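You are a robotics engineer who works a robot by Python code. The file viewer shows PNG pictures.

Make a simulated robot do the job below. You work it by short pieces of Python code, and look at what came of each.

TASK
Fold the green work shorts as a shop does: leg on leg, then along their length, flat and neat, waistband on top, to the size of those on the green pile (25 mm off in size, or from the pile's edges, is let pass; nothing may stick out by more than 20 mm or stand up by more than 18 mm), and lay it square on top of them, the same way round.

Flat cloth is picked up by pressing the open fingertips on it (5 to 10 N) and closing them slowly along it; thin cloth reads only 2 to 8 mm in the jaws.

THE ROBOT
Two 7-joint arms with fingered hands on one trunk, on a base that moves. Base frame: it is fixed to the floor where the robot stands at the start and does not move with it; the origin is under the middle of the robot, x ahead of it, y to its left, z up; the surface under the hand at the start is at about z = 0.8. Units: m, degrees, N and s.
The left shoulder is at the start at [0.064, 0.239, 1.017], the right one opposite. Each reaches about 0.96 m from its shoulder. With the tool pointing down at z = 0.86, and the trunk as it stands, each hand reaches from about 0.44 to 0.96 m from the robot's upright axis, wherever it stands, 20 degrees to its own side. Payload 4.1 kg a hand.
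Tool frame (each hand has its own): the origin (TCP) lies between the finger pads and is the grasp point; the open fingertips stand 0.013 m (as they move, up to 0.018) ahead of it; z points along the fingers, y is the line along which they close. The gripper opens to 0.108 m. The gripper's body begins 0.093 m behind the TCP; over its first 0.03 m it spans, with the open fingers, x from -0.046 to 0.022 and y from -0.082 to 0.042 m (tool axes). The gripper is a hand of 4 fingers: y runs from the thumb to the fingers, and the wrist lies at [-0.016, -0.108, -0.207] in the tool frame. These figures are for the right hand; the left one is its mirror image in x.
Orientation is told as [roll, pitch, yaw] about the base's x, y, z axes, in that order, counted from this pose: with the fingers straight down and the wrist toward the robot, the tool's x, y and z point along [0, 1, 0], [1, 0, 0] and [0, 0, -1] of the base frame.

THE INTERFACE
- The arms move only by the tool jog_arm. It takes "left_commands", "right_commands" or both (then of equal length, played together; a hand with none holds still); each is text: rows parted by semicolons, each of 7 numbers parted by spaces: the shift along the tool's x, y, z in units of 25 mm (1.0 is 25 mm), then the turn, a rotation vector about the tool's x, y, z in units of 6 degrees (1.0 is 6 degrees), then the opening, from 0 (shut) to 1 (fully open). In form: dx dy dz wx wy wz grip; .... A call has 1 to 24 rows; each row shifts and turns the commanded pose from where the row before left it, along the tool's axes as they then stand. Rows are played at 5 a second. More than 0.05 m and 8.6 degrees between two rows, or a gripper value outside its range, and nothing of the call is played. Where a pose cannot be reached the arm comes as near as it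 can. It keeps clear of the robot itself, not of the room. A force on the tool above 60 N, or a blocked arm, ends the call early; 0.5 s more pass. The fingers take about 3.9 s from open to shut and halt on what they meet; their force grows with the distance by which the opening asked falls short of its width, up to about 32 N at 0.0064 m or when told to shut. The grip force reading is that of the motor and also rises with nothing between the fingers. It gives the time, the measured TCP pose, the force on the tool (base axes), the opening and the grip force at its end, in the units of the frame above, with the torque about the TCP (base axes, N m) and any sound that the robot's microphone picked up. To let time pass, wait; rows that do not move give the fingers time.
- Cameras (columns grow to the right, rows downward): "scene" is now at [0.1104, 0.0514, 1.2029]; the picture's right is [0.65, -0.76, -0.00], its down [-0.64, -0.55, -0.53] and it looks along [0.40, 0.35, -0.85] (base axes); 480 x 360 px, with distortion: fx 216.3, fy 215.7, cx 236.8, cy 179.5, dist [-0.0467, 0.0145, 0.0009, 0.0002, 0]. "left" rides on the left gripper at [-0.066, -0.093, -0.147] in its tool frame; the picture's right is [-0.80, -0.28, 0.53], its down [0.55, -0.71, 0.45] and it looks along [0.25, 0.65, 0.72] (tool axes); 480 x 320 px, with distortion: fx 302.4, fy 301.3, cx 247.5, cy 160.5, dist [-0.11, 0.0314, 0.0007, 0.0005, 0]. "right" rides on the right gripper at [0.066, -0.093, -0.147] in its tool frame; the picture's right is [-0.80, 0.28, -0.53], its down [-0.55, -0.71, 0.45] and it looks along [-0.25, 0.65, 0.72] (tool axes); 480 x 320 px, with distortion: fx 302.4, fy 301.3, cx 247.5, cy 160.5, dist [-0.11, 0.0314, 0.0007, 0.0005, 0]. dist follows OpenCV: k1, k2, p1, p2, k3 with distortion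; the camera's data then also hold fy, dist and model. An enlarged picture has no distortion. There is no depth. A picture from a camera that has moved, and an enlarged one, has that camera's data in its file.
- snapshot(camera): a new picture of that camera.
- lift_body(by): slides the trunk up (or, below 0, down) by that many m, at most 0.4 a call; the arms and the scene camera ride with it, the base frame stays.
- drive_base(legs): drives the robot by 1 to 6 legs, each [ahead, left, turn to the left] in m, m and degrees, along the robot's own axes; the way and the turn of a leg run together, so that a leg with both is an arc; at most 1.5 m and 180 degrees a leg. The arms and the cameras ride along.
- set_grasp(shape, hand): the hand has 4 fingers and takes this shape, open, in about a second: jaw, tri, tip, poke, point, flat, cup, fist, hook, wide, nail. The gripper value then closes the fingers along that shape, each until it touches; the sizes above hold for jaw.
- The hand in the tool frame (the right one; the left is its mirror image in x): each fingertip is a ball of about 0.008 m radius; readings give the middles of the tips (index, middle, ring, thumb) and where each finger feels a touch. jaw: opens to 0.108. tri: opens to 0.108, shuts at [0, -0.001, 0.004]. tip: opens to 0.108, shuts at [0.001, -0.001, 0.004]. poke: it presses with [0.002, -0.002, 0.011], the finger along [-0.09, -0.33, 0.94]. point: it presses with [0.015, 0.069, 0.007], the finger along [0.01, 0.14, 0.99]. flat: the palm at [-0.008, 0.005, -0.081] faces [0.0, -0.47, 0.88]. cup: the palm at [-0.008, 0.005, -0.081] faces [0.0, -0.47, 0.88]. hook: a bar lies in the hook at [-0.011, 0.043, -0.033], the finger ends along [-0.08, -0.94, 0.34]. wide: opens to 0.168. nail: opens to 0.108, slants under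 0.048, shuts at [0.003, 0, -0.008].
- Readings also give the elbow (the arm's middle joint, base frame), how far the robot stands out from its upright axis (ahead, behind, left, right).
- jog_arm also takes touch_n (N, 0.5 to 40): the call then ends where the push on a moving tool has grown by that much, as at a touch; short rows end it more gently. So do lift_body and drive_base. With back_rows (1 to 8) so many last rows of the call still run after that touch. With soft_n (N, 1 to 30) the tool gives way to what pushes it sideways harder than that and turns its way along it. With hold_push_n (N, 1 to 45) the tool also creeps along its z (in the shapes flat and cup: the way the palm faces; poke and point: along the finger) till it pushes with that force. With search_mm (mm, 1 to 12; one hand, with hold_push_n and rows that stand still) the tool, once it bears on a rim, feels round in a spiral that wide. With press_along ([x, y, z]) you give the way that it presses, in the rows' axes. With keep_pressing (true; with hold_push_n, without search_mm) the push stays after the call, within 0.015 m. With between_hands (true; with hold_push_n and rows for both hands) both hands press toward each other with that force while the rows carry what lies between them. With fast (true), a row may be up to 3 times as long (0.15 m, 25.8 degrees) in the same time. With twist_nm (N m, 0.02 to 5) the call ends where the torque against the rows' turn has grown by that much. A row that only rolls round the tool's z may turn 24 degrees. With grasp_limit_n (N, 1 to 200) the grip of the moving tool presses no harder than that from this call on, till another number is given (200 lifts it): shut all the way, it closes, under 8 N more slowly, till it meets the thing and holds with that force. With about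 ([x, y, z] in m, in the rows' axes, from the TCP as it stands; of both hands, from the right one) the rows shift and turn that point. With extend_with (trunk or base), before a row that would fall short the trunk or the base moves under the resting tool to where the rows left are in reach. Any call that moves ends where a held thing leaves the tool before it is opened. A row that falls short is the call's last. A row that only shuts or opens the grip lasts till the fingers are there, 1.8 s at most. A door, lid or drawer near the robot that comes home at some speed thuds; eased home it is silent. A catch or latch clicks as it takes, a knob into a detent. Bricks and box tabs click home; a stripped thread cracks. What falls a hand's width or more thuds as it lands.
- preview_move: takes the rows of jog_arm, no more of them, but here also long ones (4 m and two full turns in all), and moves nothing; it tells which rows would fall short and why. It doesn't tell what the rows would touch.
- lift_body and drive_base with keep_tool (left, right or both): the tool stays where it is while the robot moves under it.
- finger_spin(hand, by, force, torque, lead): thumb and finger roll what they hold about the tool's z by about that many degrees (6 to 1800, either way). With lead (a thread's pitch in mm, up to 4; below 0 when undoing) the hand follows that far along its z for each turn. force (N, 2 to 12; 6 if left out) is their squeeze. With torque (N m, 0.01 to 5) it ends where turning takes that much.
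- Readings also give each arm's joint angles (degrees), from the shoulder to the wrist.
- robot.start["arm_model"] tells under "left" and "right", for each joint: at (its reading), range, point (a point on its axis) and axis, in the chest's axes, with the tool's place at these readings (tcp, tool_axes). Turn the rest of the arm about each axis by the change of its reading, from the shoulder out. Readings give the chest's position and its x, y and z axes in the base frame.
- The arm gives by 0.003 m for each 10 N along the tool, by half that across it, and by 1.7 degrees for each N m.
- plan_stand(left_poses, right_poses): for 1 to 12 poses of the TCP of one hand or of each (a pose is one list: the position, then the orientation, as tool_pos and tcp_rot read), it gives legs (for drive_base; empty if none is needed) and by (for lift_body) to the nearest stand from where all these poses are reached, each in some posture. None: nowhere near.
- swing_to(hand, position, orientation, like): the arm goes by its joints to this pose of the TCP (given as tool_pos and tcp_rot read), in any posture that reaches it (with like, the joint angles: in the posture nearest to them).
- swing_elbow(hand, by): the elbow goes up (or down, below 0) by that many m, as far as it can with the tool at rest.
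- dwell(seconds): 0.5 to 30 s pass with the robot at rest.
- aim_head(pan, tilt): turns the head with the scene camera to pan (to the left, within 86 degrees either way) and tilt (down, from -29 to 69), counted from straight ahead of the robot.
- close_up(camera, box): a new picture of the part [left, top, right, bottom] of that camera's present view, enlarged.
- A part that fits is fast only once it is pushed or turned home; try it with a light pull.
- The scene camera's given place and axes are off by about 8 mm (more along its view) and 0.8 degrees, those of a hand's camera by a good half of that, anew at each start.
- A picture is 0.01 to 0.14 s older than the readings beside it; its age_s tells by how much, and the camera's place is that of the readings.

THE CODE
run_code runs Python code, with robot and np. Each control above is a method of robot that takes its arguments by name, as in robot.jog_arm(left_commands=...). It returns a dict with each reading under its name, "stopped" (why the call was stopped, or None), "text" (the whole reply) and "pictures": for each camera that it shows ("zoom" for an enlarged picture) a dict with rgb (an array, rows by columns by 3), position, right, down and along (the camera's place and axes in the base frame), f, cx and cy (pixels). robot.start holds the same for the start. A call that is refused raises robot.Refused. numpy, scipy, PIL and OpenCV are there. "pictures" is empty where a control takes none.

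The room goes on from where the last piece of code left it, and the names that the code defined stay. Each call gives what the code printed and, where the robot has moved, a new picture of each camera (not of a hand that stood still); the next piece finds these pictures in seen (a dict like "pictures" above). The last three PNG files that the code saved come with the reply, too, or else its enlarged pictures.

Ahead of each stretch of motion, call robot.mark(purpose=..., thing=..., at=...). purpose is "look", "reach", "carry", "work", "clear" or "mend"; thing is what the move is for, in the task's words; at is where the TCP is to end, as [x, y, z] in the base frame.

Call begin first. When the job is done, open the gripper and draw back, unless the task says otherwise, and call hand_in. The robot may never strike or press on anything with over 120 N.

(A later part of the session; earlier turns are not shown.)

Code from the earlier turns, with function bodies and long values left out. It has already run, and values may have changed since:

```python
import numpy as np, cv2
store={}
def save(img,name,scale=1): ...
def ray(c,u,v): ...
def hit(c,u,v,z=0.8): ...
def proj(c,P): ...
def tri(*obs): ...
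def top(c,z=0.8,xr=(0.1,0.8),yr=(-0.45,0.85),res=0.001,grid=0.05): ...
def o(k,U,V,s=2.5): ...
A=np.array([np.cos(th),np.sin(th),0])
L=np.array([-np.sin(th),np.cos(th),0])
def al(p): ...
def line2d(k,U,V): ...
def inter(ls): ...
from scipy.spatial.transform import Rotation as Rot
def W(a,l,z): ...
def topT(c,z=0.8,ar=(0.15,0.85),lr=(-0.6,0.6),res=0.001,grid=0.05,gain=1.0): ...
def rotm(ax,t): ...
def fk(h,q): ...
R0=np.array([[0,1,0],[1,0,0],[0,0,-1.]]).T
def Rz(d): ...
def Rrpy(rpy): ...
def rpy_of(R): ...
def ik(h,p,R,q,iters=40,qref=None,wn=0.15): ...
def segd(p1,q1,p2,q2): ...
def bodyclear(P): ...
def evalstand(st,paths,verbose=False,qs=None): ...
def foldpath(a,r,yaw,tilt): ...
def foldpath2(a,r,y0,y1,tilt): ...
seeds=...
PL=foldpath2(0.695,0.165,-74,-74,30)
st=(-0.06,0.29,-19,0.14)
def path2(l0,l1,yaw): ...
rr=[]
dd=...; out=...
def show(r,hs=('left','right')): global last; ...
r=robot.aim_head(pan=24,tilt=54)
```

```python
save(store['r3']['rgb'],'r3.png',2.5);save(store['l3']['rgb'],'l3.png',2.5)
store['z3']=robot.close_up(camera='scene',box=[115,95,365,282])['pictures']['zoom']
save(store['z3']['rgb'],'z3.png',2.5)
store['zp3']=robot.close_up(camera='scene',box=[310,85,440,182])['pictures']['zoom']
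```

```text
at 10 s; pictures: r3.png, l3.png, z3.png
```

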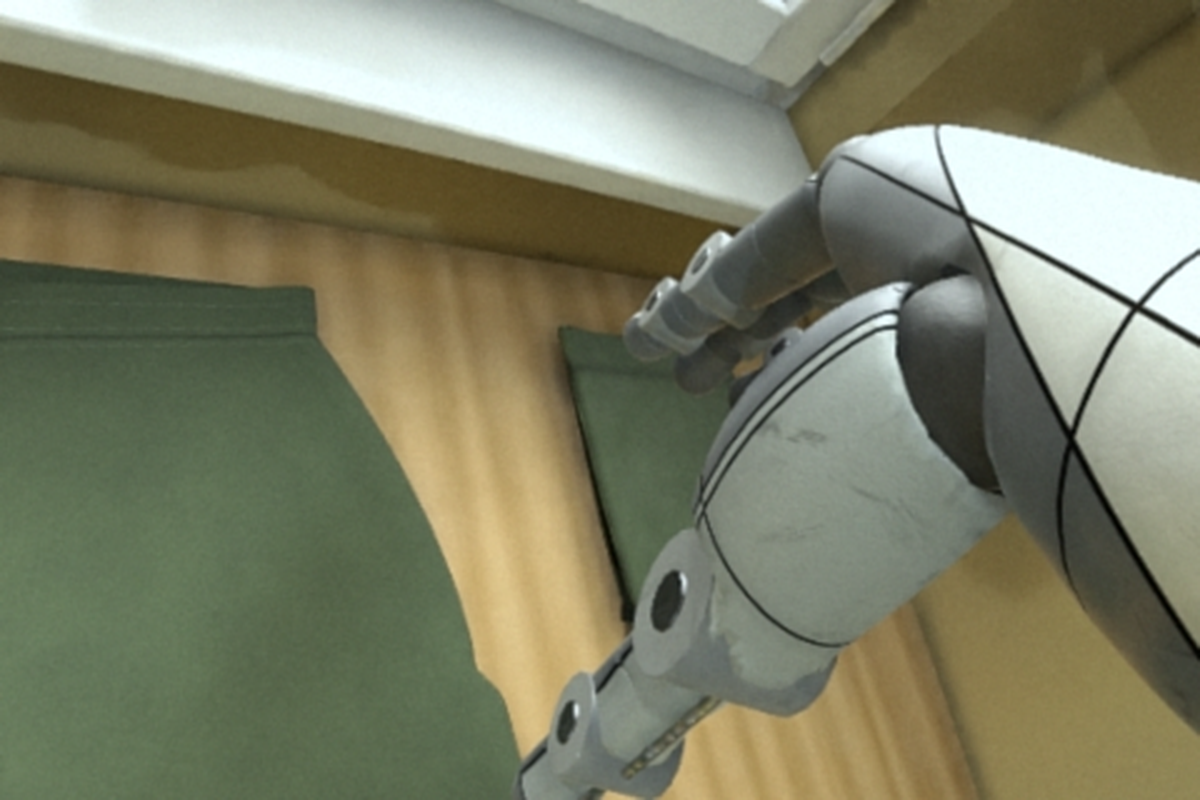

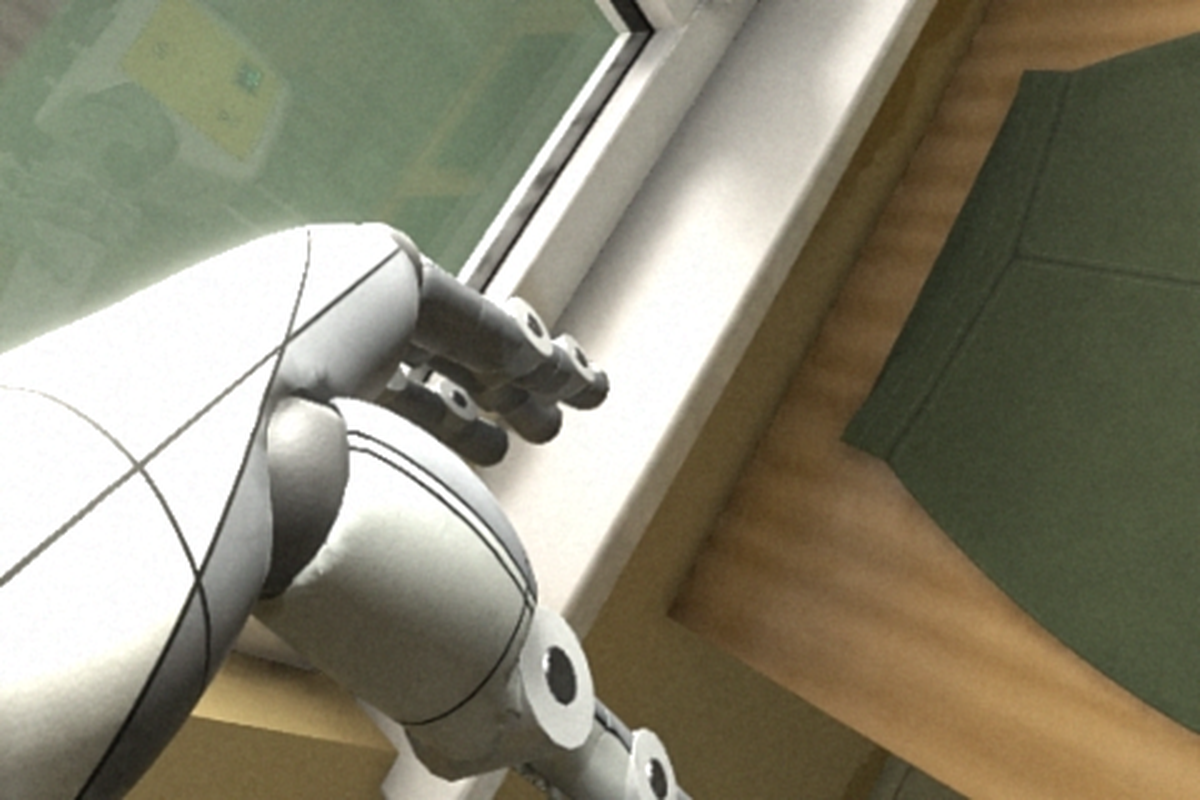

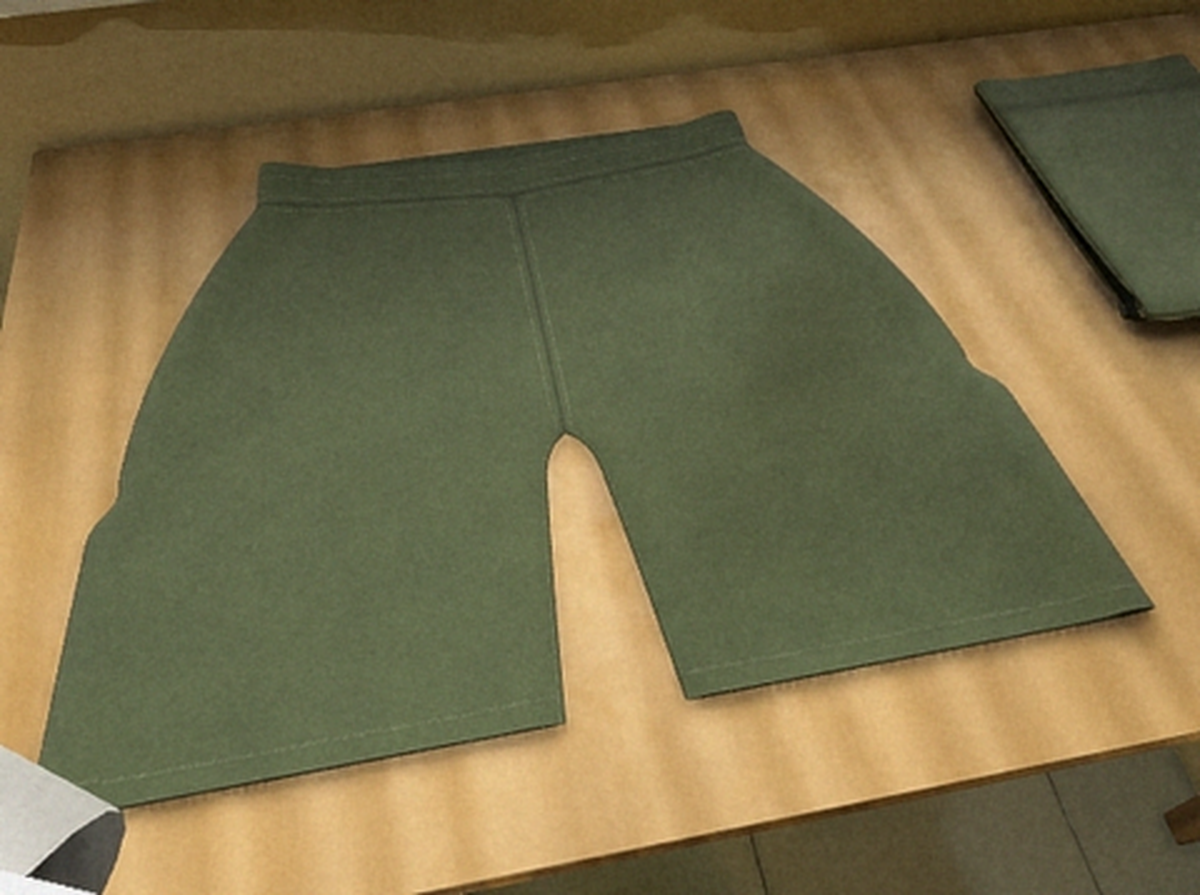

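```python
save(store['zp3']['rgb'],'zp3.png',2.5); save(store['z0']['rgb'],'z0.png',2.5)
```

```text
at 10 s; pictures: zp3.png, z0.png
```

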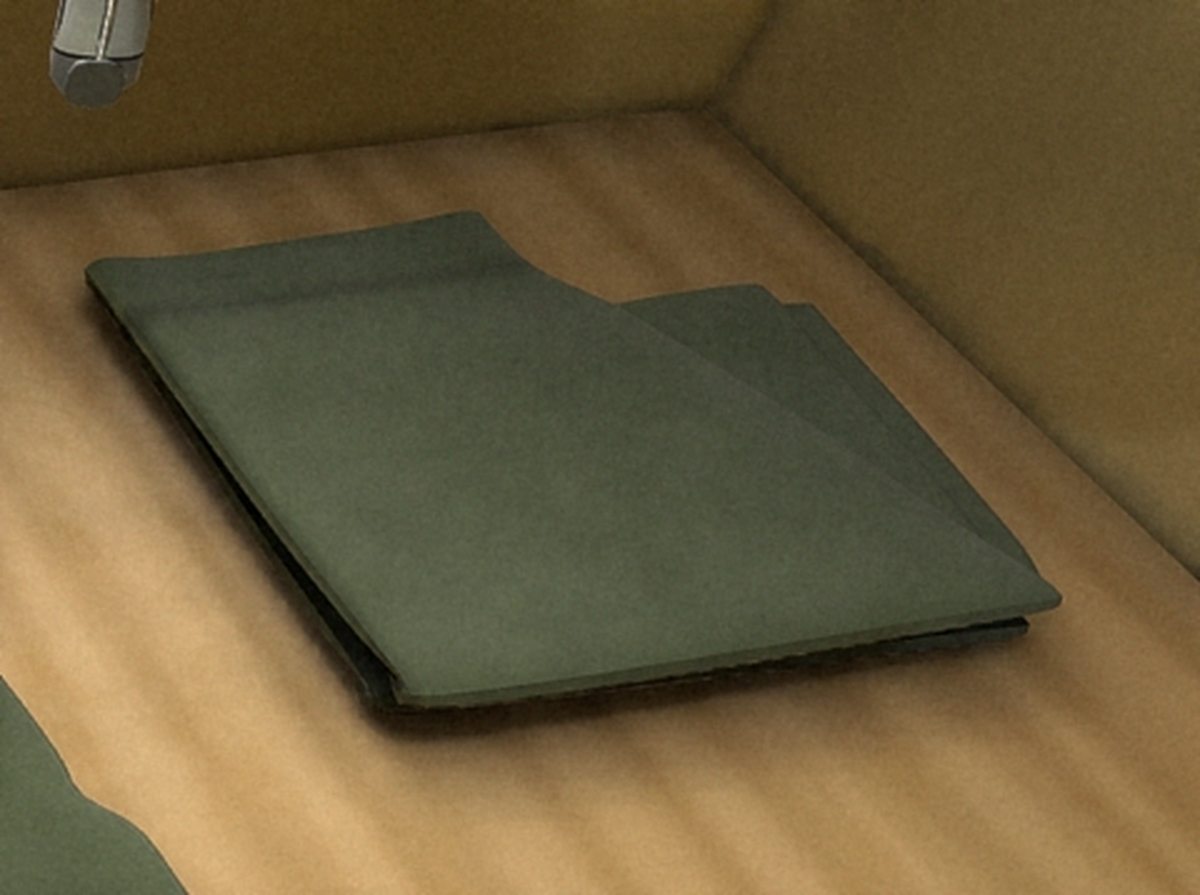

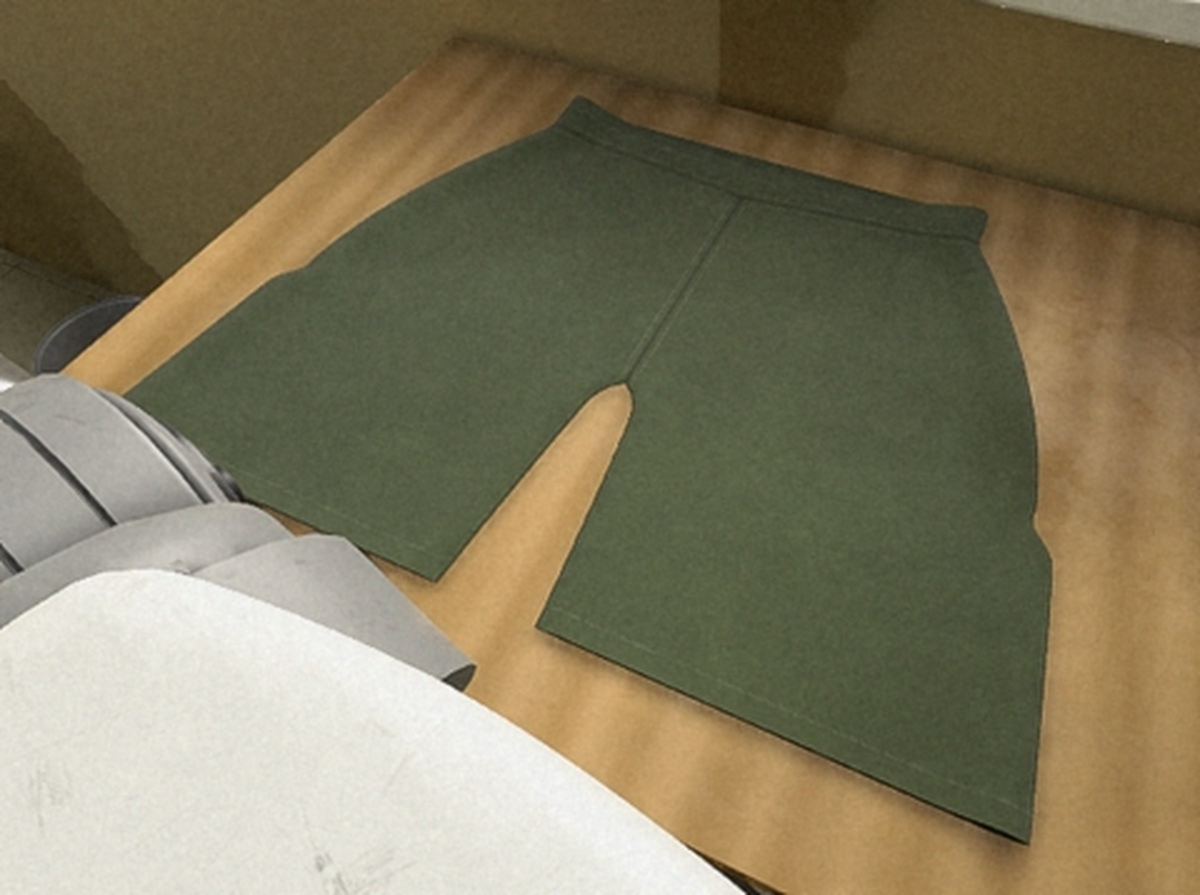

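```python
from scipy.optimize import least_squares
camof=lambda k:{'s':'scene','z':'scene','l':'left','r':'right'}[k[0]]
OBS={
 'wR':[('r1',275,285),('r3',315,288),('l3',1022,70),('z0',989,211),('z3',733,110),('s1',321,284)],
 'wRl':[('r1',251,346),('r3',318,335),('l3',1071,70),('z0',979,244),('z3',748,146),('s1',328,304)],
 'wL':[('l1',709,382),('l3',841,440),('z0',578,95),('z3',260,163),('s2',965,457)],
 'wLl':[('l1',746,425),('l3',886,461),('z0',554,124),('z3',257,205),('s2',941,467)],
 'fly':[('l1',995,214),('l3',1017,256),('z0',741,197),('z3',514,195),('s1',146,377),('s2',1083,594)],
 'crotch':[('z0',626,383),('z3',566,432),('s1',158,561),('s2',910,678)],
 'hiL':[('z0',437,582),('z3',565,723),('s1',117,831),('zh2',166,597,2)],
 'hiR':[('z0',536,626),('z3',688,699),('s1',230,773),('zh2',590,377,2)],
 'hoR':[('z0',1029,844),('z3',1154,607),('s1',599,585),('zh1',722,520,2)],
 'nR':[('z0',1034,516),('z3',971,364),('r3',477,668),('s1',478,430),('zp3',78,793)],
 'nL':[('z0',303,268),('z3',117,500),('s2',729,476)],
 'tFL':[('l3',667,614),('z3',33,153),('z0',455,36),('s2',888,386)],
 'pFL':[('r1',615,429),('r3',560,326),('zp1',92,250,2.2),('zp3',90,262),('s0',1015,297)],
 'pFR':[('zp1',436,148,2.2),('zp3',478,211)],
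 'pH1':[('r1',947,634),('zp1',677,171,2.2),('zp3',759,285)],
 'pH2':[('r1',965,658),('zp1',722,181,2.2),('zp3',811,304)],
 'pNR':[('zp1',925,394,2.2),('zp3',1061,598)],
 'pNL':[('zp1',362,600,2.2),('zh3',415,496,2),('zp3',408,695),('s0',1019,497)],
 'pNLb':[('zp1',349,618,2.2),('zh3',380,531,2),('zp3',374,709),('r3',623,620)],
 'sillR':[('s1',641,44),('s3',969,160)],
}
CAL={'scene':np.zeros(6),'left':np.zeros(6),'right':np.zeros(6)}
def corr(c,x):
    B=np.array([c['right'],c['down'],c['along']]).T
    B=Rot.from_matrix(B).as_matrix()
    B2=B@Rot.from_rotvec(x[3:]).as_matrix()
    d=dict(c);d['position']=np.array(c['position'])+B@x[:3];d['right'],d['down'],d['along']=B2.T
    return d
FIX=[]  # (key,U,V,scale,world point)
def bundle(verbose=True):
    names=list(OBS);P0=np.array([tri(*[o(*x) for x in OBS[n]])[0] for n in names])
    def f(v):
        cal=dict(zip(['scene','left','right'],v[:18].reshape(3,6)));P=v[18:].reshape(-1,3);res=[]
        cc={}
        for n,p in zip(names,P):
            for x in OBS[n]:
                c,u,w=o(*x)
                if x[0] not in cc: cc[x[0]]=corr(c,cal[camof(x[0])])
                res+=list((proj(cc[x[0]],p)[0]-[u,w])/c['f']/0.003)
        for k,U,V,s,p in FIX:
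            c,u,w=o(k,U,V,s);res+=list((proj(corr(c,cal[camof(k)]),p)[0]-[u,w])/c['f']/0.005)
        for k,sp,sr in [('scene',0.006,0.6),('left',0.003,0.35),('right',0.003,0.35)]:
            res+=list(cal[k][:3]/sp)+list(cal[k][3:]/np.radians(sr))
        return np.array(res)
    s=least_squares(f,np.r_[np.zeros(18),P0.ravel()],loss='soft_l1')
    for k,x in zip(['scene','left','right'],s.x[:18].reshape(3,6)):
        CAL[k]=x;print(k,x[:3],np.degrees(x[3:]))
    PT=dict(zip(names,s.x[18:].reshape(-1,3)))
    print('rms',np.sqrt((s.fun**2).mean()))
    for n in names: print(n,al(PT[n]))
    return PT
PT=bundle()
def C(k): return corr(store[k],CAL[camof(k)])
def line2d(k,U,V):
    c,u,v=o(k,U,V);o_,d=ray(C(k),u,v); return np.array([o_@A,o_[2]]),np.array([d@A,d[2]])
print('sill lower',inter([line2d('r1',262,0),line2d('r3',0,61),line2d('r3',740,228),line2d('l3',937,0),line2d('l3',583,640),line2d('l1',812,8),line2d('s1',0,218),line2d('s1',640,69),line2d('s3',102,268),line2d('s3',962,177)]))
print('sill upper',inter([line2d('r1',350,0),line2d('r3',0,25),line2d('l3',915,0),line2d('l3',563,610),line2d('l1',765,0),line2d('s1',0,190),line2d('s1',640,45),line2d('s3',88,250),line2d('s3',969,160)]))
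```

```text
scene [ 0.0089 -0.0002 -0.0065] [-0.2372  0.2971  0.1779]
left [-0.0002 -0.0019 -0.0003] [0.0606 0.1888 0.0578]
right [-0.0011  0.0064  0.0017] [-0.7106 -0.5634  0.2274]
rms 0.5696762246000342
wR [ 0.7295 -0.0199  0.8024]
wRl [ 0.6884 -0.0202  0.8015]
wL [0.7299 0.3717 0.8098]
wLl [0.6908 0.3758 0.8024]
fly [0.6663 0.1776 0.7996]
crotch [0.4377 0.1804 0.7963]
hiL [0.247  0.2152 0.7978]
hiR [0.2463 0.1456 0.8   ]
hoR [ 0.2447 -0.1351  0.8048]
nR [ 0.4371 -0.1063  0.8009]
nL [0.4376 0.4652 0.8006]
tFL [0.8013 0.5584 0.7933]
pFL [ 0.7062 -0.2229  0.8192]
pFR [ 0.6993 -0.4077  0.8257]
pH1 [ 0.6366 -0.5136  0.8172]
pH2 [ 0.6221 -0.5316  0.8154]
pNR [ 0.4358 -0.4993  0.8245]
pNL [ 0.4403 -0.2274  0.8253]
pNLb [ 0.4525 -0.2286  0.8042]
sillR [ 0.7392 -0.4564  0.9766]
sill lower [0.7485 0.9462]
sill upper [0.7531 0.9681]
at 10 s; pictures: none, as the robot has not moved
```

```python
from scipy.spatial.transform import Slerp
from scipy.interpolate import CubicSpline, PchipInterpolator
def pose(h,r=None):
    r=r or last; return np.array(r[h+'_tool_pos']),Rrpy(r[h+'_tcp_rot'])
def rows_from(p0,R0_,seq):
    out=[];p,R=p0,R0_
    for (p1,R1,g) in seq:
        d=R.T@(p1-p)/0.025;w=np.degrees(Rot.from_matrix(R.T@R1).as_rotvec())/6
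        out.append(' '.join('%.4f'%x for x in list(d)+list(w))+' %.4f'%g);p,R=p1,R1
    return '; '.join(out)
def smooth(way,n,ease=True):
    # way: list of (p,R,g); returns n poses on a smooth path through them
    P=np.array([w[0] for w in way]);Rs=Rot.from_matrix(np.array([w[1] for w in way]));G=np.array([w[2] for w in way])
    d=np.maximum(np.linalg.norm(np.diff(P,axis=0),axis=1),0.3*(Rs[:-1].inv()*Rs[1:]).magnitude())+1e-5
    s=np.r_[0,np.cumsum(d)];s/=s[-1]
    t=np.arange(1,n+1)/n
    if ease: t=0.5*t+0.5*(0.5-0.5*np.cos(np.pi*t))
    t=np.clip(t,0,1)
    Pi=PchipInterpolator(s,P)(t);Ri=Slerp(s,Rs)(t).as_matrix();Gi=np.interp(t,s,G)
    return list(zip(Pi,Ri,Gi))
def maxstep(p0,R0_,seq):
    ps=[p0]+[s[0] for s in seq];Rs=[R0_]+[s[1] for s in seq]
    return max(np.linalg.norm(b-a) for a,b in zip(ps,ps[1:])),max(np.degrees(Rot.from_matrix(a.T@b).magnitude()) for a,b in zip(Rs,Rs[1:]))
def chest(r=None):
    r=r or last; return np.array(r['chest position']),np.array(r['chest axes']).T
def wfk(h,qdeg):
    c,Rc=chest();p,R,pts,_=fk(h,np.radians(qdeg));return Rc@p+c,Rc@R,pts@Rc.T+c
for h in ['left','right']: print(h,wfk(h,last[h+'_joint angles'])[0]-pose(h)[0])
RL=rotm(L,np.radians(-7))@Rz(-74)@R0
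RR=Rz(106)@R0
print('left z axis',al(RL[:,2]))
c,Rc=chest()
pR=W(0.277,0.45,0.90)
qR,err,_=ik('right',Rc.T@(pR-c),Rc.T@RR,np.radians([79,-12,-90,103,65,-48,9]));print(np.degrees(qR),err)
q0=np.array(last['right_joint angles'])
for t in np.linspace(0,1,9):
    p,R,pts=wfk('right',q0+(np.degrees(qR)-q0)*t);print(al(p),al(pts[5]),al(pts[3]))
pl,Rl=pose('left')
seqL=smooth([(pl,Rl,1),(W(0.64,0.38,1.0),RL,0.6),(W(0.68,0.34,0.87),RL,0.38)],16)
print(maxstep(pl,Rl,seqL))
print(robot.preview_move(left_commands=rows_from(pl,Rl,seqL))['text'])
```

```text
left [-0.0038 -0.0009  0.002 ]
right [-0.0034 -0.0011  0.0022]
left z axis [ 0.1219  0.     -0.9925]
[ 94.581   -5.6415 -84.1909 113.5981  72.052  -44.439   17.892 ] 4.252420455203755e-08
[0.4268 0.0029 1.1549] [0.3289 0.0526 1.3615] [ 0.1294 -0.2109  1.3296]
[0.3836 0.1634 1.1244] [0.3231 0.0955 1.3401] [ 0.159  -0.1915  1.3108]
[0.3289 0.2937 1.1533] [0.3208 0.1326 1.3228] [ 0.1857 -0.1697  1.2904]
[0.3082 0.3804 1.2113] [0.3236 0.1663 1.3047] [ 0.2091 -0.1456  1.2686]
[0.3357 0.4311 1.2473] [0.3299 0.1995 1.281 ] [ 0.2291 -0.1194  1.246 ]
[0.3853 0.4612 1.2219] [0.3354 0.2341 1.2487] [ 0.2454 -0.0913  1.2228]
[0.4102 0.4785 1.1311] [0.3344 0.2706 1.2072] [ 0.258  -0.0615  1.1996]
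[0.3749 0.478  1.0075] [0.3215 0.3074 1.1585] [ 0.2667 -0.0303  1.1768]
[0.277 0.45  0.9  ] [0.2931 0.3418 1.107 ] [0.2715 0.0021 1.1547]
(np.float64(0.03036049419875261), np.float64(6.601768177472396))
every row is in reach
left fingertips at the last pose, as now bent (base frame): [[0.567, 0.453, 0.866], [0.586, 0.457, 0.868], [0.602, 0.462, 0.874], [0.549, 0.574, 0.87]]
at 10 s; pictures: scene
```

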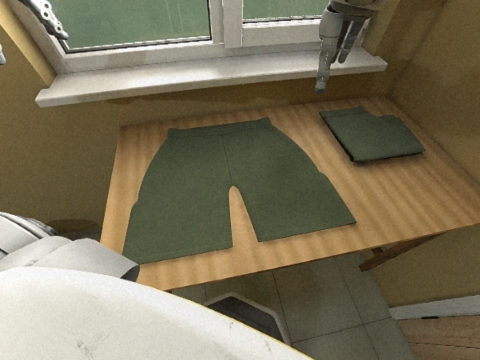

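```python
pR=W(0.31,0.27,1.0)
qR,err,_=ik('right',Rc.T@(pR-c),Rc.T@RR,np.radians([79,10,-70,120,85,-48,9]));print(np.degrees(qR),err)
for t in np.linspace(0,1,7):
    p,R,pts=wfk('right',q0+(np.degrees(qR)-q0)*t);print(al(p),al(pts[5]),al(pts[3]))
robot.mark(purpose='reach',thing='hem and waistband corners of the left leg of the shorts',at=list(W(0.277,0.45,0.87)))
r=robot.swing_to(hand='right',position=list(pR),orientation=[0,0,106],like=list(np.degrees(qR)));show(r)
pr,Rr=pose('right');pl,Rl=pose('left')
seqL=smooth([(pl,Rl,1),(W(0.64,0.38,1.0),RL,0.6),(W(0.68,0.34,0.865),RL,0.38)],16)
seqR=smooth([(pr,Rr,1),(W(0.285,0.40,0.94),RR,0.6),(W(0.277,0.45,0.865),RR,0.38)],16)
print(maxstep(pr,Rr,seqR))
print(robot.preview_move(left_commands=rows_from(pl,Rl,seqL),right_commands=rows_from(pr,Rr,seqR))['text'])
```

```text
[ 88.7337  19.9497 -66.4972 124.7357  95.4749 -58.4356  -3.6686] 1.8390895343302792e-05
[0.4268 0.0029 1.1549] [0.3289 0.0526 1.3615] [ 0.1294 -0.2109  1.3296]
[0.352  0.2037 1.1636] [0.3069 0.0812 1.358 ] [ 0.1477 -0.2057  1.3063]
[0.3056 0.3161 1.2814] [0.3024 0.0952 1.3585] [ 0.1642 -0.1993  1.2818]
[0.3654 0.3305 1.3721] [0.315  0.1032 1.3481] [ 0.1789 -0.1917  1.2563]
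[0.4625 0.31   1.3169] [0.3336 0.1147 1.3173] [ 0.1918 -0.1829  1.2301]
[0.4587 0.2973 1.1454] [0.3419 0.1347 1.2667] [ 0.2027 -0.1727  1.2035]
[0.31 0.27 1.  ] [0.3261 0.1618 1.207 ] [ 0.2118 -0.1612  1.1768]
t 15.4 stopped None base [-0.131, 0.2721, -19.2] chest [-0.1264, 0.2696, 1.156]
  left alz [0.5785 0.5361 1.1833] rpy [-0.1, 0.0, -19.0] F [1.2, 0.4, 0.7] w 0.1076 gf 0.0 
     q [-16.1, 82.6, 65.0, 123.7, 96.1, -101.3, 24.9] elb [0.338 0.78  1.137]
  right alz [0.3103 0.2703 0.9999] rpy [0.0, -0.1, 106.0] F [0.9, 0.8, -1.3] w 0.108 gf 0.0 
     q [88.2, 20.0, -66.1, 125.4, 94.9, -58.8, -3.1] elb [ 0.21  -0.162  1.175]
(np.float64(0.018162686628947777), np.float64(0.012994383723796259))
every row is in reach
left fingertips at the last pose, as now bent (base frame): [[0.567, 0.453, 0.861], [0.586, 0.457, 0.864], [0.602, 0.462, 0.87], [0.548, 0.575, 0.865]]
right fingertips at the last pose, as now bent (base frame): [[0.116, 0.564, 0.861], [0.134, 0.571, 0.861], [0.152, 0.576, 0.865], [0.165, 0.452, 0.863]]
at 15 s; pictures: scene, right
```

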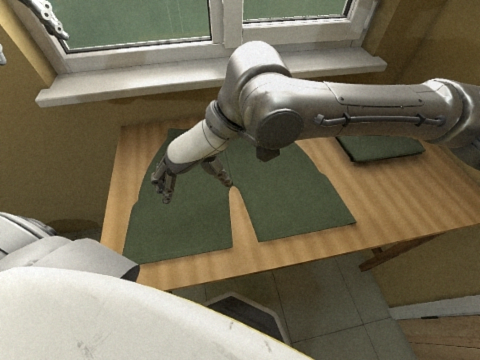

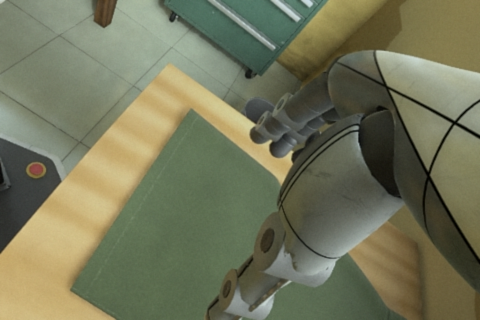

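```python
store['r4']=seen['right']
r=robot.jog_arm(left_commands=rows_from(pl,Rl,seqL),right_commands=rows_from(pr,Rr,seqR));show(r)
print(r['left_fingertips'],r['right_fingertips'])
store['r5']=robot.snapshot(camera='right')['pictures']['right'];store['l5']=robot.snapshot(camera='left')['pictures']['left']
save(store['r4']['rgb'],'r4.png',2.5);save(store['r5']['rgb'],'r5.png',2.5);save(store['l5']['rgb'],'l5.png',2.5)
```

```text
t 19.8 stopped None base [-0.1311, 0.2721, -19.2] chest [-0.1257, 0.2701, 1.1561]
  left alz [0.6785 0.3403 0.8671] rpy [7.0, 0.0, -73.8] F [1.0, 1.1, -1.0] w 0.041 gf 0.0 
     q [14.2, 71.8, -9.9, 109.4, 87.9, -64.2, -33.1] elb [0.423 0.69  1.046]
  right alz [0.2767 0.4497 0.865 ] rpy [0.2, 0.1, 106.1] F [0.7, 1.3, 0.0] w 0.0413 gf 0.0 
     q [95.6, -6.4, -90.5, 112.7, 67.8, -38.4, 21.0] elb [0.272 0.008 1.156]
[[-0.008, 0.0268, 0.0046], [0.0096, 0.0277, 0.0045], [0.0274, 0.0284, 0.0002], [0.0027, -0.0291, 0.0033]] [[0.0086, 0.0287, 0.0042], [-0.0106, 0.0278, 0.004], [-0.0265, 0.029, 0.0], [-0.002, -0.0279, 0.0031]]
at 20 s; pictures: scene, right, left, r4.png, r5.png, l5.png
```

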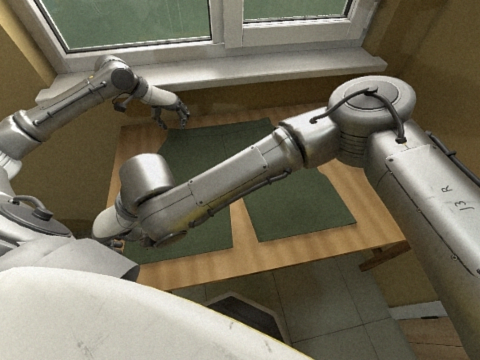

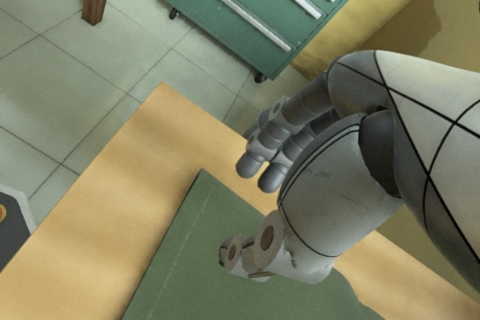

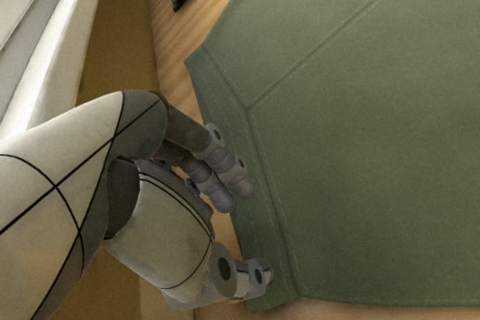

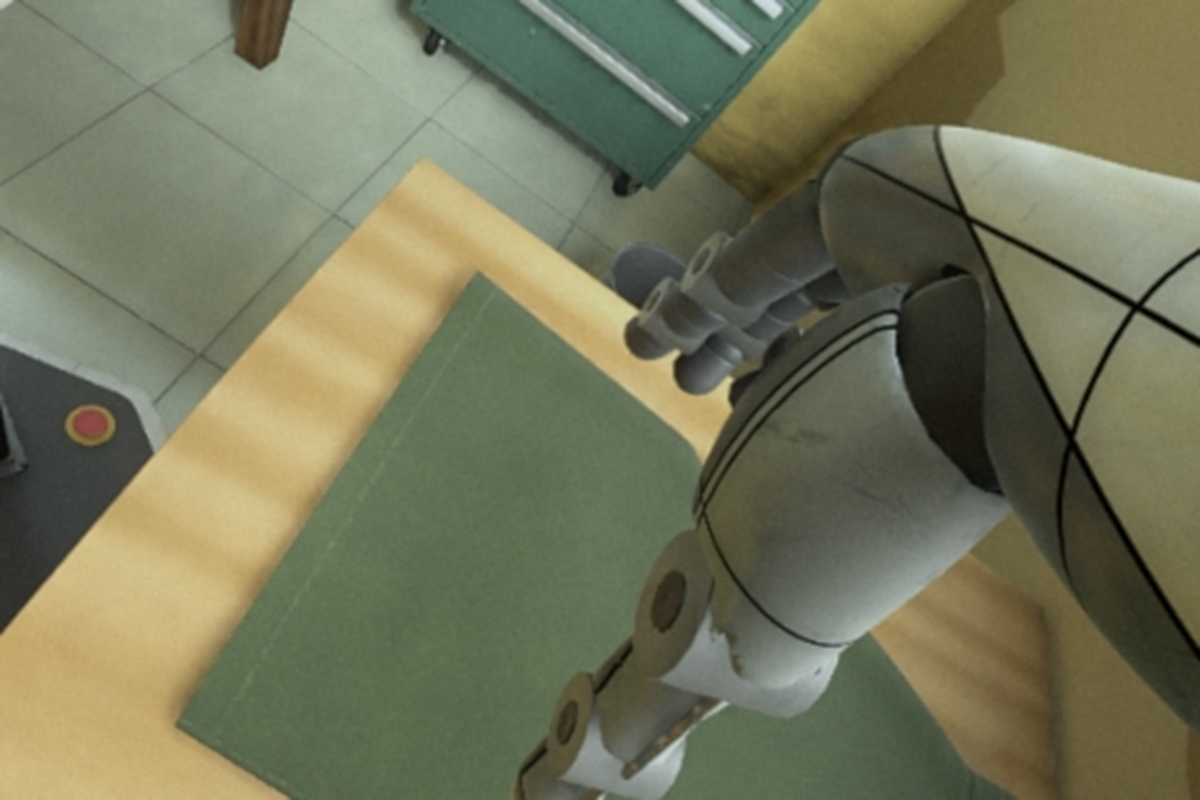

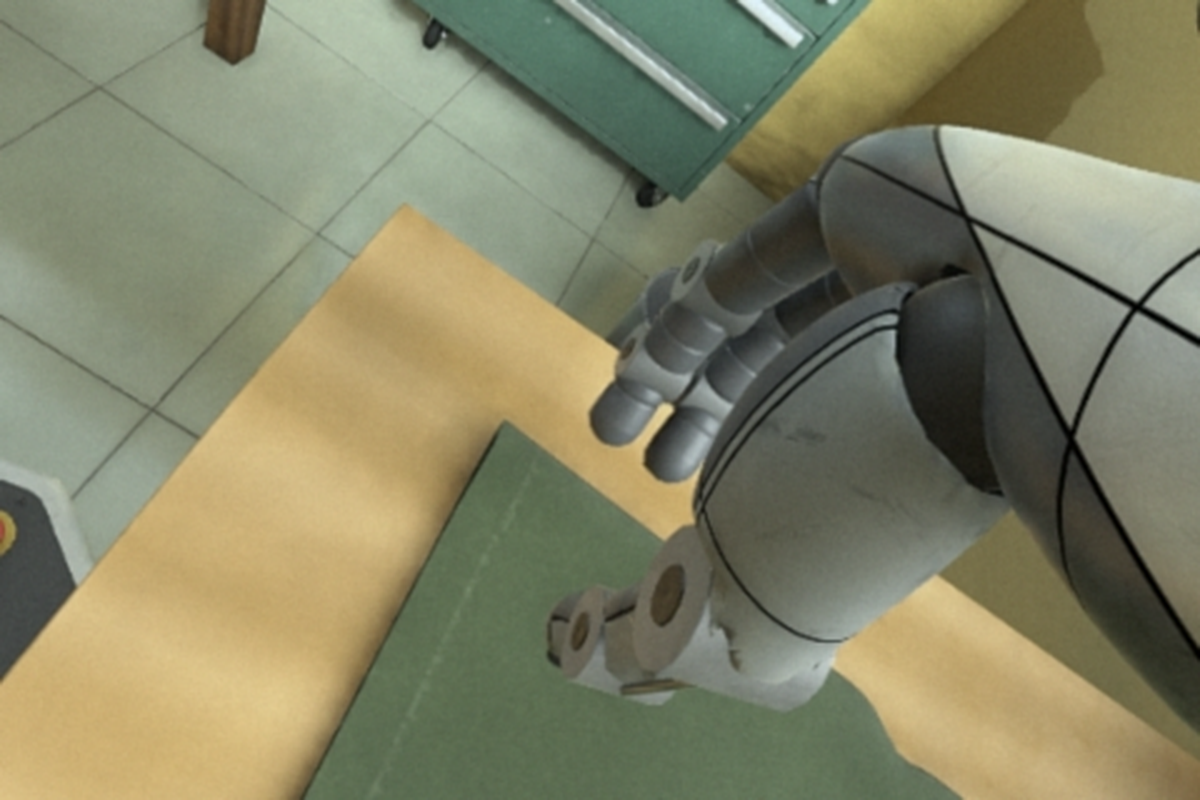

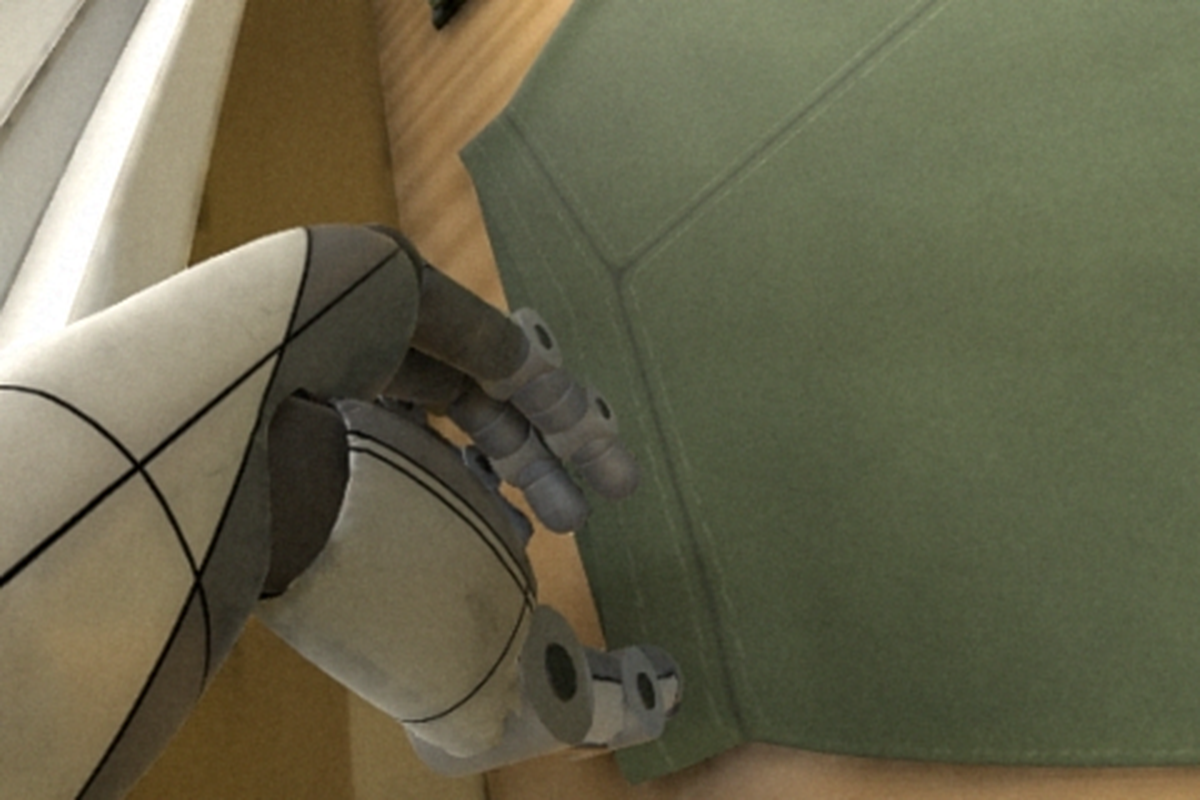

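```python
OBS['hoL']=[('r4',478,270),('r5',504,420)]
OBS['tNL']=[('r4',424,157),('r5',406,204)]
OBS['hiL'].append(('r4',176,724))
OBS['nL'].append(('r5',897,752))
OBS['wR'].append(('l5',459,153));OBS['wRl'].append(('l5',505,111));OBS['fly'].append(('l5',621,271));OBS['wL'].append(('l5',632,785));OBS['wLl'].append(('l5',748,741));OBS['pNLb'].append(('l5',439,29))
OBS['wLl'].append(('r4',975,772))
OBS['bench']=[('r4',261,69),('r5',233,65),('s2',270,558)]
OBS['cab']=[('r4',652,190),('r5',682,201)]
OBS['tile']=[('r4',432,118),('r5',432,122)]
OBS['tile2']=[('r4',200,354),('r5',152,409)]
PT=bundle()
print('sill lower',inter([line2d('l5',245,0),line2d('l5',188,265),line2d('r3',0,61),line2d('r3',740,228),line2d('l3',937,0),line2d('l3',583,640),line2d('l1',812,8),line2d('s1',0,218),line2d('s1',640,69),line2d('s3',102,268),line2d('s3',962,177)]))
im=np.hstack([topT(C('r5'),z=0.802,ar=(0.15,0.45),lr=(0.3,0.6),res=0.0005,grid=0.02),topT(C('l5'),z=0.802,ar=(0.5,0.8),lr=(0.15,0.45),res=0.0005,grid=0.02)])
save(im,'t5.png')
```

```text
scene [ 0.0097 -0.0023 -0.0088] [-0.2137  0.3251  0.2248]
left [ 0.0014 -0.0026 -0.001 ] [0.3949 0.0729 0.0712]
right [-0.0004  0.0084  0.0023] [-0.1655 -0.4364  0.2877]
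rms 7.165863266415386
wR [ 0.7283 -0.0209  0.8079]
wRl [ 0.6882 -0.0214  0.8055]
wL [0.7283 0.3695 0.8143]
wLl [0.6903 0.3729 0.8079]
fly [0.6655 0.176  0.8041]
crotch [0.4384 0.1795 0.7994]
hiL [0.2474 0.2136 0.8018]
hiR [0.2468 0.1448 0.803 ]
hoR [ 0.2451 -0.1359  0.8078]
nR [ 0.4396 -0.1085  0.8014]
nL [0.4384 0.4643 0.8037]
tFL [0.7995 0.5553 0.7985]
pFL [ 0.7092 -0.2249  0.8206]
pFR [ 0.6992 -0.4091  0.8291]
pH1 [ 0.6417 -0.52    0.8157]
pH2 [ 0.6271 -0.5386  0.8137]
pNR [ 0.4356 -0.5005  0.8277]
pNL [ 0.4408 -0.2287  0.8281]
pNLb [ 0.5922 -0.3046  0.6373]
sillR [ 0.7389 -0.4578  0.98  ]
hoL [0.2489 0.4931 0.8095]
tNL [0.1815 0.5495 0.8086]
bench [-0.5242  1.7393 -0.319 ]
cab [0.4773 1.7322 0.104 ]
tile [0.0451 1.2036 0.3116]
tile2 [-0.0361  0.7726  0.0169]
sill lower [0.7481 0.9494]
at 20 s; pictures: t5.png
```

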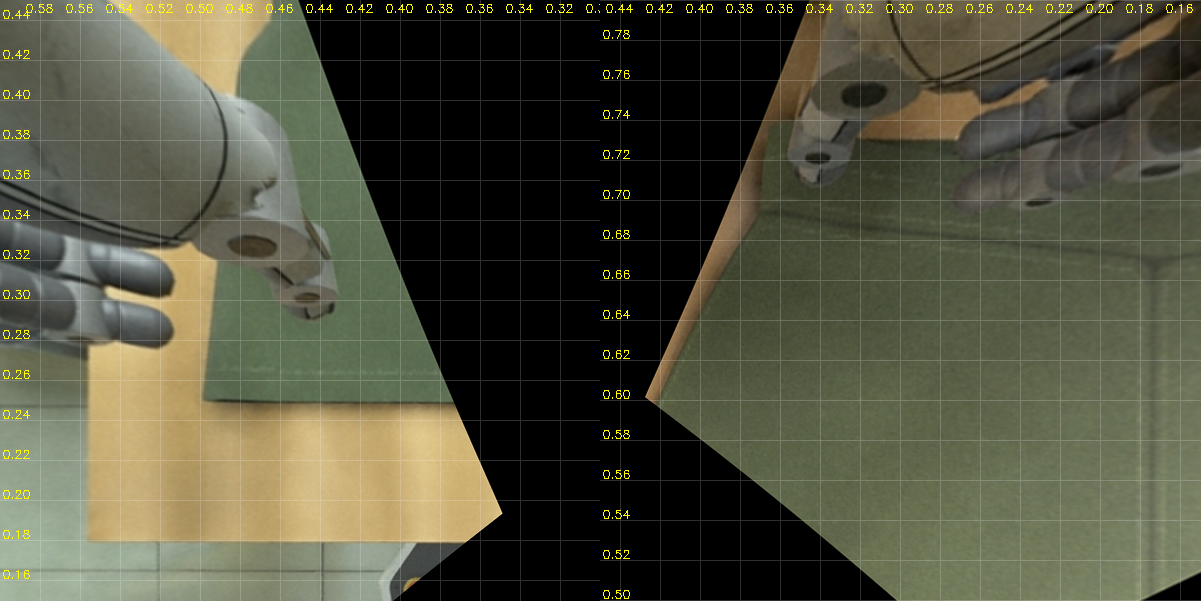

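```python
OBS['pNLb']=OBS['pNLb'][:-1];del OBS['bench'],OBS['cab'],OBS['tile'],OBS['tile2']
def tips(h,r=None):
    r=r or last;p,R=pose(h,r);return np.array(r[h+'_fingertips'])@R.T+p
tr=tips('right');tl=tips('left');tr0=tips('right',robot.start);tl0=tips('left',robot.start)
FIX[:]=[('r5',614,421,2.5,tr[0]),('r5',671,457,2.5,tr[1]),('r0',647,339,2.5,tr0[0]),('r0',699,370,2.5,tr0[1]),
        ('l5',612,473,2.5,tl[0]),('l5',561,508,2.5,tl[1]),('l0',588,388,2.5,tl0[0]),('l0',539,423,2.5,tl0[1]),('l0',488,444,2.5,tl0[2])]
for k,U,V,s,p in FIX: print(k,U,V,(proj(store[k],p)[0]+.5)*2.5-.5,(proj(C(k),p)[0]+.5)*2.5-.5)
PT=bundle()
for k,U,V,s,p in FIX: print(k,U,V,(proj(C(k),p)[0]+.5)*2.5-.5)
```

```text
r5 614 421 [615.4538 448.7576] [622.539  415.5506]
r5 671 457 [671.0831 488.1049] [679.0221 455.7715]
r0 647 339 [642.8567 369.0549] [649.7073 337.7274]
r0 699 370 [693.9885 402.3037] [701.5357 371.7508]
l5 612 473 [624.6859 465.6517] [618.5092 480.2044]
l5 561 508 [571.7505 496.94  ] [565.9715 511.1871]
l0 588 388 [586.3355 375.1185] [580.7309 389.1574]
l0 539 423 [537.8624 407.2113] [532.6253 420.9203]
l0 488 444 [484.8114 432.6193] [479.8395 446.2263]
scene [ 0.0099 -0.0025 -0.0092] [-0.2009  0.3126  0.2631]
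left [ 0.0009 -0.0021 -0.0015] [ 0.3967  0.0412 -0.0265]
right [0.0012 0.0066 0.0023] [-0.4604 -0.5141  0.3442]
rms 0.64852610725957
wR [ 0.7291 -0.0217  0.8077]
wRl [ 0.689  -0.022   0.8055]
wL [0.7293 0.3698 0.814 ]
wLl [0.6913 0.373  0.8076]
fly [0.6662 0.176  0.8042]
crotch [0.4384 0.1793 0.8   ]
hiL [0.2477 0.2138 0.802 ]
hiR [0.247  0.1447 0.8035]
hoR [ 0.2452 -0.136   0.808 ]
nR [ 0.4386 -0.1083  0.8029]
nL [0.4386 0.4642 0.8048]
tFL [0.8001 0.5553 0.799 ]
pFL [ 0.7074 -0.2246  0.8223]
pFR [ 0.6991 -0.4095  0.8295]
pH1 [ 0.6396 -0.5184  0.8175]
pH2 [ 0.6251 -0.5368  0.8156]
pNR [ 0.4357 -0.5012  0.8277]
pNL [ 0.4409 -0.2289  0.8284]
pNLb [ 0.4543 -0.231   0.8057]
sillR [ 0.7385 -0.4581  0.9806]
hoL [0.2501 0.4967 0.8062]
tNL [0.1804 0.5614 0.7981]
r5 614 421 [617.7652 418.3029]
r5 671 457 [674.3842 458.3171]
r0 647 339 [645.3978 339.8247]
r0 699 370 [697.4025 373.6685]
l5 612 473 [620.9019 478.1825]
l5 561 508 [568.3919 509.0507]
l0 588 388 [583.1617 387.4933]
l0 539 423 [535.0559 419.1462]
l0 488 444 [482.331  444.3158]
at 20 s; pictures: none, as the robot has not moved
```

```python
def still(g,n): return '; '.join(['0 0 0 0 0 0 %.4f'%g]*n)
RL2=rotm(A,np.radians(-2))@RL; RR2=rotm(A,np.radians(0.7))@RR
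pr,Rr=pose('right');pl,Rl=pose('left')
seqL=smooth([(pl,Rl,.38),(W(0.689,0.336,0.826),RL2,.38)],5)
seqR=smooth([(pr,Rr,.38),(W(0.274,0.457,0.824),RR2,.38)],5)
robot.mark(purpose='reach',thing='hem and waistband corners of the left leg of the shorts',at=list(W(0.274,0.457,0.814)))
r=robot.jog_arm(left_commands=rows_from(pl,Rl,seqL),right_commands=rows_from(pr,Rr,seqR));show(r)
r=robot.jog_arm(left_commands=still(.38,7),right_commands=still(.38,7),hold_push_n=7);show(r)
print(r['text'])
```

```text
t 21.3 stopped None base [-0.131, 0.2721, -19.2] chest [-0.1256, 0.2702, 1.1561]
  left alz [0.689  0.3362 0.825 ] rpy [7.1, -1.8, -74.2] F [1.1, 0.5, -0.1] w 0.041 gf 0.1 
     q [13.8, 67.7, -11.9, 104.8, 86.6, -61.5, -38.4] elb [0.42 0.68 1.02]
  right alz [0.2742 0.4572 0.824 ] rpy [-0.2, -0.7, 106.1] F [-1.1, 0.5, 0.0] w 0.0413 gf 0.1 
     q [90.5, -8.8, -95.1, 110.0, 61.4, -37.0, 22.0] elb [0.268 0.015 1.119]
t 23.2 stopped None base [-0.131, 0.2721, -19.2] chest [-0.1271, 0.2697, 1.1562]
  left alz [0.6911 0.3357 0.8152] rpy [7.2, -2.0, -74.1] F [0.8, 0.6, 7.3] w 0.0417 gf 0.1 
     q [13.8, 66.7, -12.5, 103.5, 86.2, -60.8, -39.5] elb [0.419 0.677 1.014]
  right alz [0.2737 0.457  0.8144] rpy [-0.4, -0.5, 106.1] F [0.1, 1.4, 6.6] w 0.0417 gf 0.1 
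     q [89.6, -9.3, -96.2, 109.1, 60.8, -36.7, 21.6] elb [0.268 0.016 1.113]
time_s: 23.2
left_tool_pos: [0.5718, 0.5132, 0.8152]
left_tcp_rot: [7.2, -2.0, -74.1]
left_ft_force: [0.8, 0.6, 7.3]
left_mean force: [0.83, 0.17, 3.11]
left_wrist_torque: [0.15, 0.27, 0.08]
left_gripper_width: 0.0417
left_finger_force: 0.1
left_shape: jaw
left_fingertips: [[-0.0084, 0.0274, 0.0042], [0.0096, 0.0277, 0.0045], [0.0274, 0.0284, 0.0002], [0.0027, -0.0291, 0.0033]]
left_joint angles: [13.8, 66.7, -12.5, 103.5, 86.2, -60.8, -39.5]
left_elbow: [0.216, 0.766, 1.014]
right_tool_pos: [0.1371, 0.5147, 0.8144]
right_tcp_rot: [-0.4, -0.5, 106.1]
right_ft_force: [0.1, 1.4, 6.6]
right_mean force: [-0.81, 0.58, 2.83]
right_wrist_torque: [-0.25, -0.2, -0.09]
right_gripper_width: 0.0417
right_finger_force: 0.1
right_shape: jaw
right_fingertips: [[0.0086, 0.0287, 0.0042], [-0.0106, 0.0278, 0.004], [-0.0265, 0.029, 0.0], [-0.002, -0.0279, 0.0031]]
right_joint angles: [89.6, -9.3, -96.2, 109.1, 60.8, -36.7, 21.6]
right_elbow: [0.253, 0.089, 1.113]
left joints allow a turn about the tool's z of: [160.0, -100.0]
right joints allow a turn about the tool's z of: [20.0, 0.0]
trunk travel left (down, up): [-0.662, 0.278]
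robot x, y, heading: [-0.131, 0.2721, -19.2]
stands out: [0.65, 0.29, 0.66, 0.32]
chest position: [-0.1271, 0.2697, 1.1562]
chest axes: [[0.9455, -0.3255, -0.0021], [0.3255, 0.9455, -0.0023], [0.0027, 0.0015, 1.0]]
head pan, tilt: [24.0, 54.0]
at 23 s; pictures: scene, right, left
```

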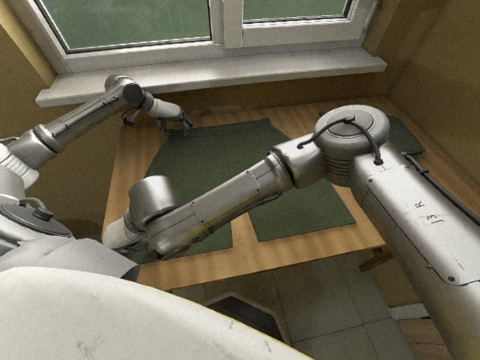

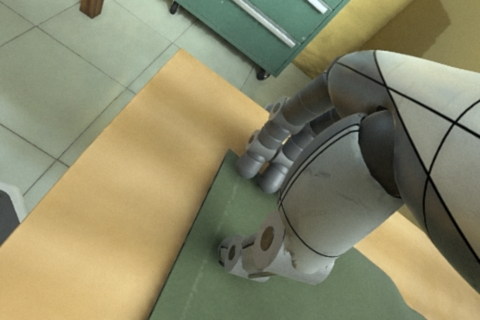

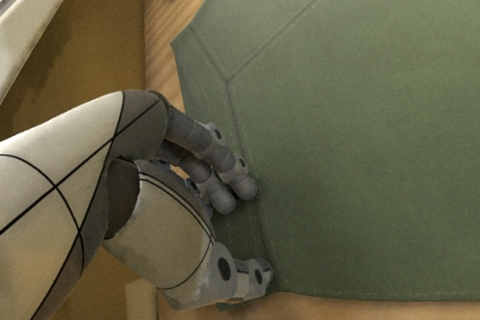

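```python
def zoom(cam,box,name,s=2):
    p=robot.close_up(camera=cam,box=box)['pictures']['zoom'];store[name]=p;save(p['rgb'],name+'.png',s);return p
zoom('right',[170,120,350,300],'rz6');zoom('left',[170,160,340,320],'lz6')
print(al(tips('left')[0]),al(tips('left')[3]),al(tips('right')[0]),al(tips('right')[3]))
```

```text
[0.6833 0.3082 0.8109] [0.6942 0.3647 0.8113] [0.265  0.4857 0.8104] [0.2757 0.4291 0.8111]
at 23 s; pictures: rz6.png, lz6.png
```

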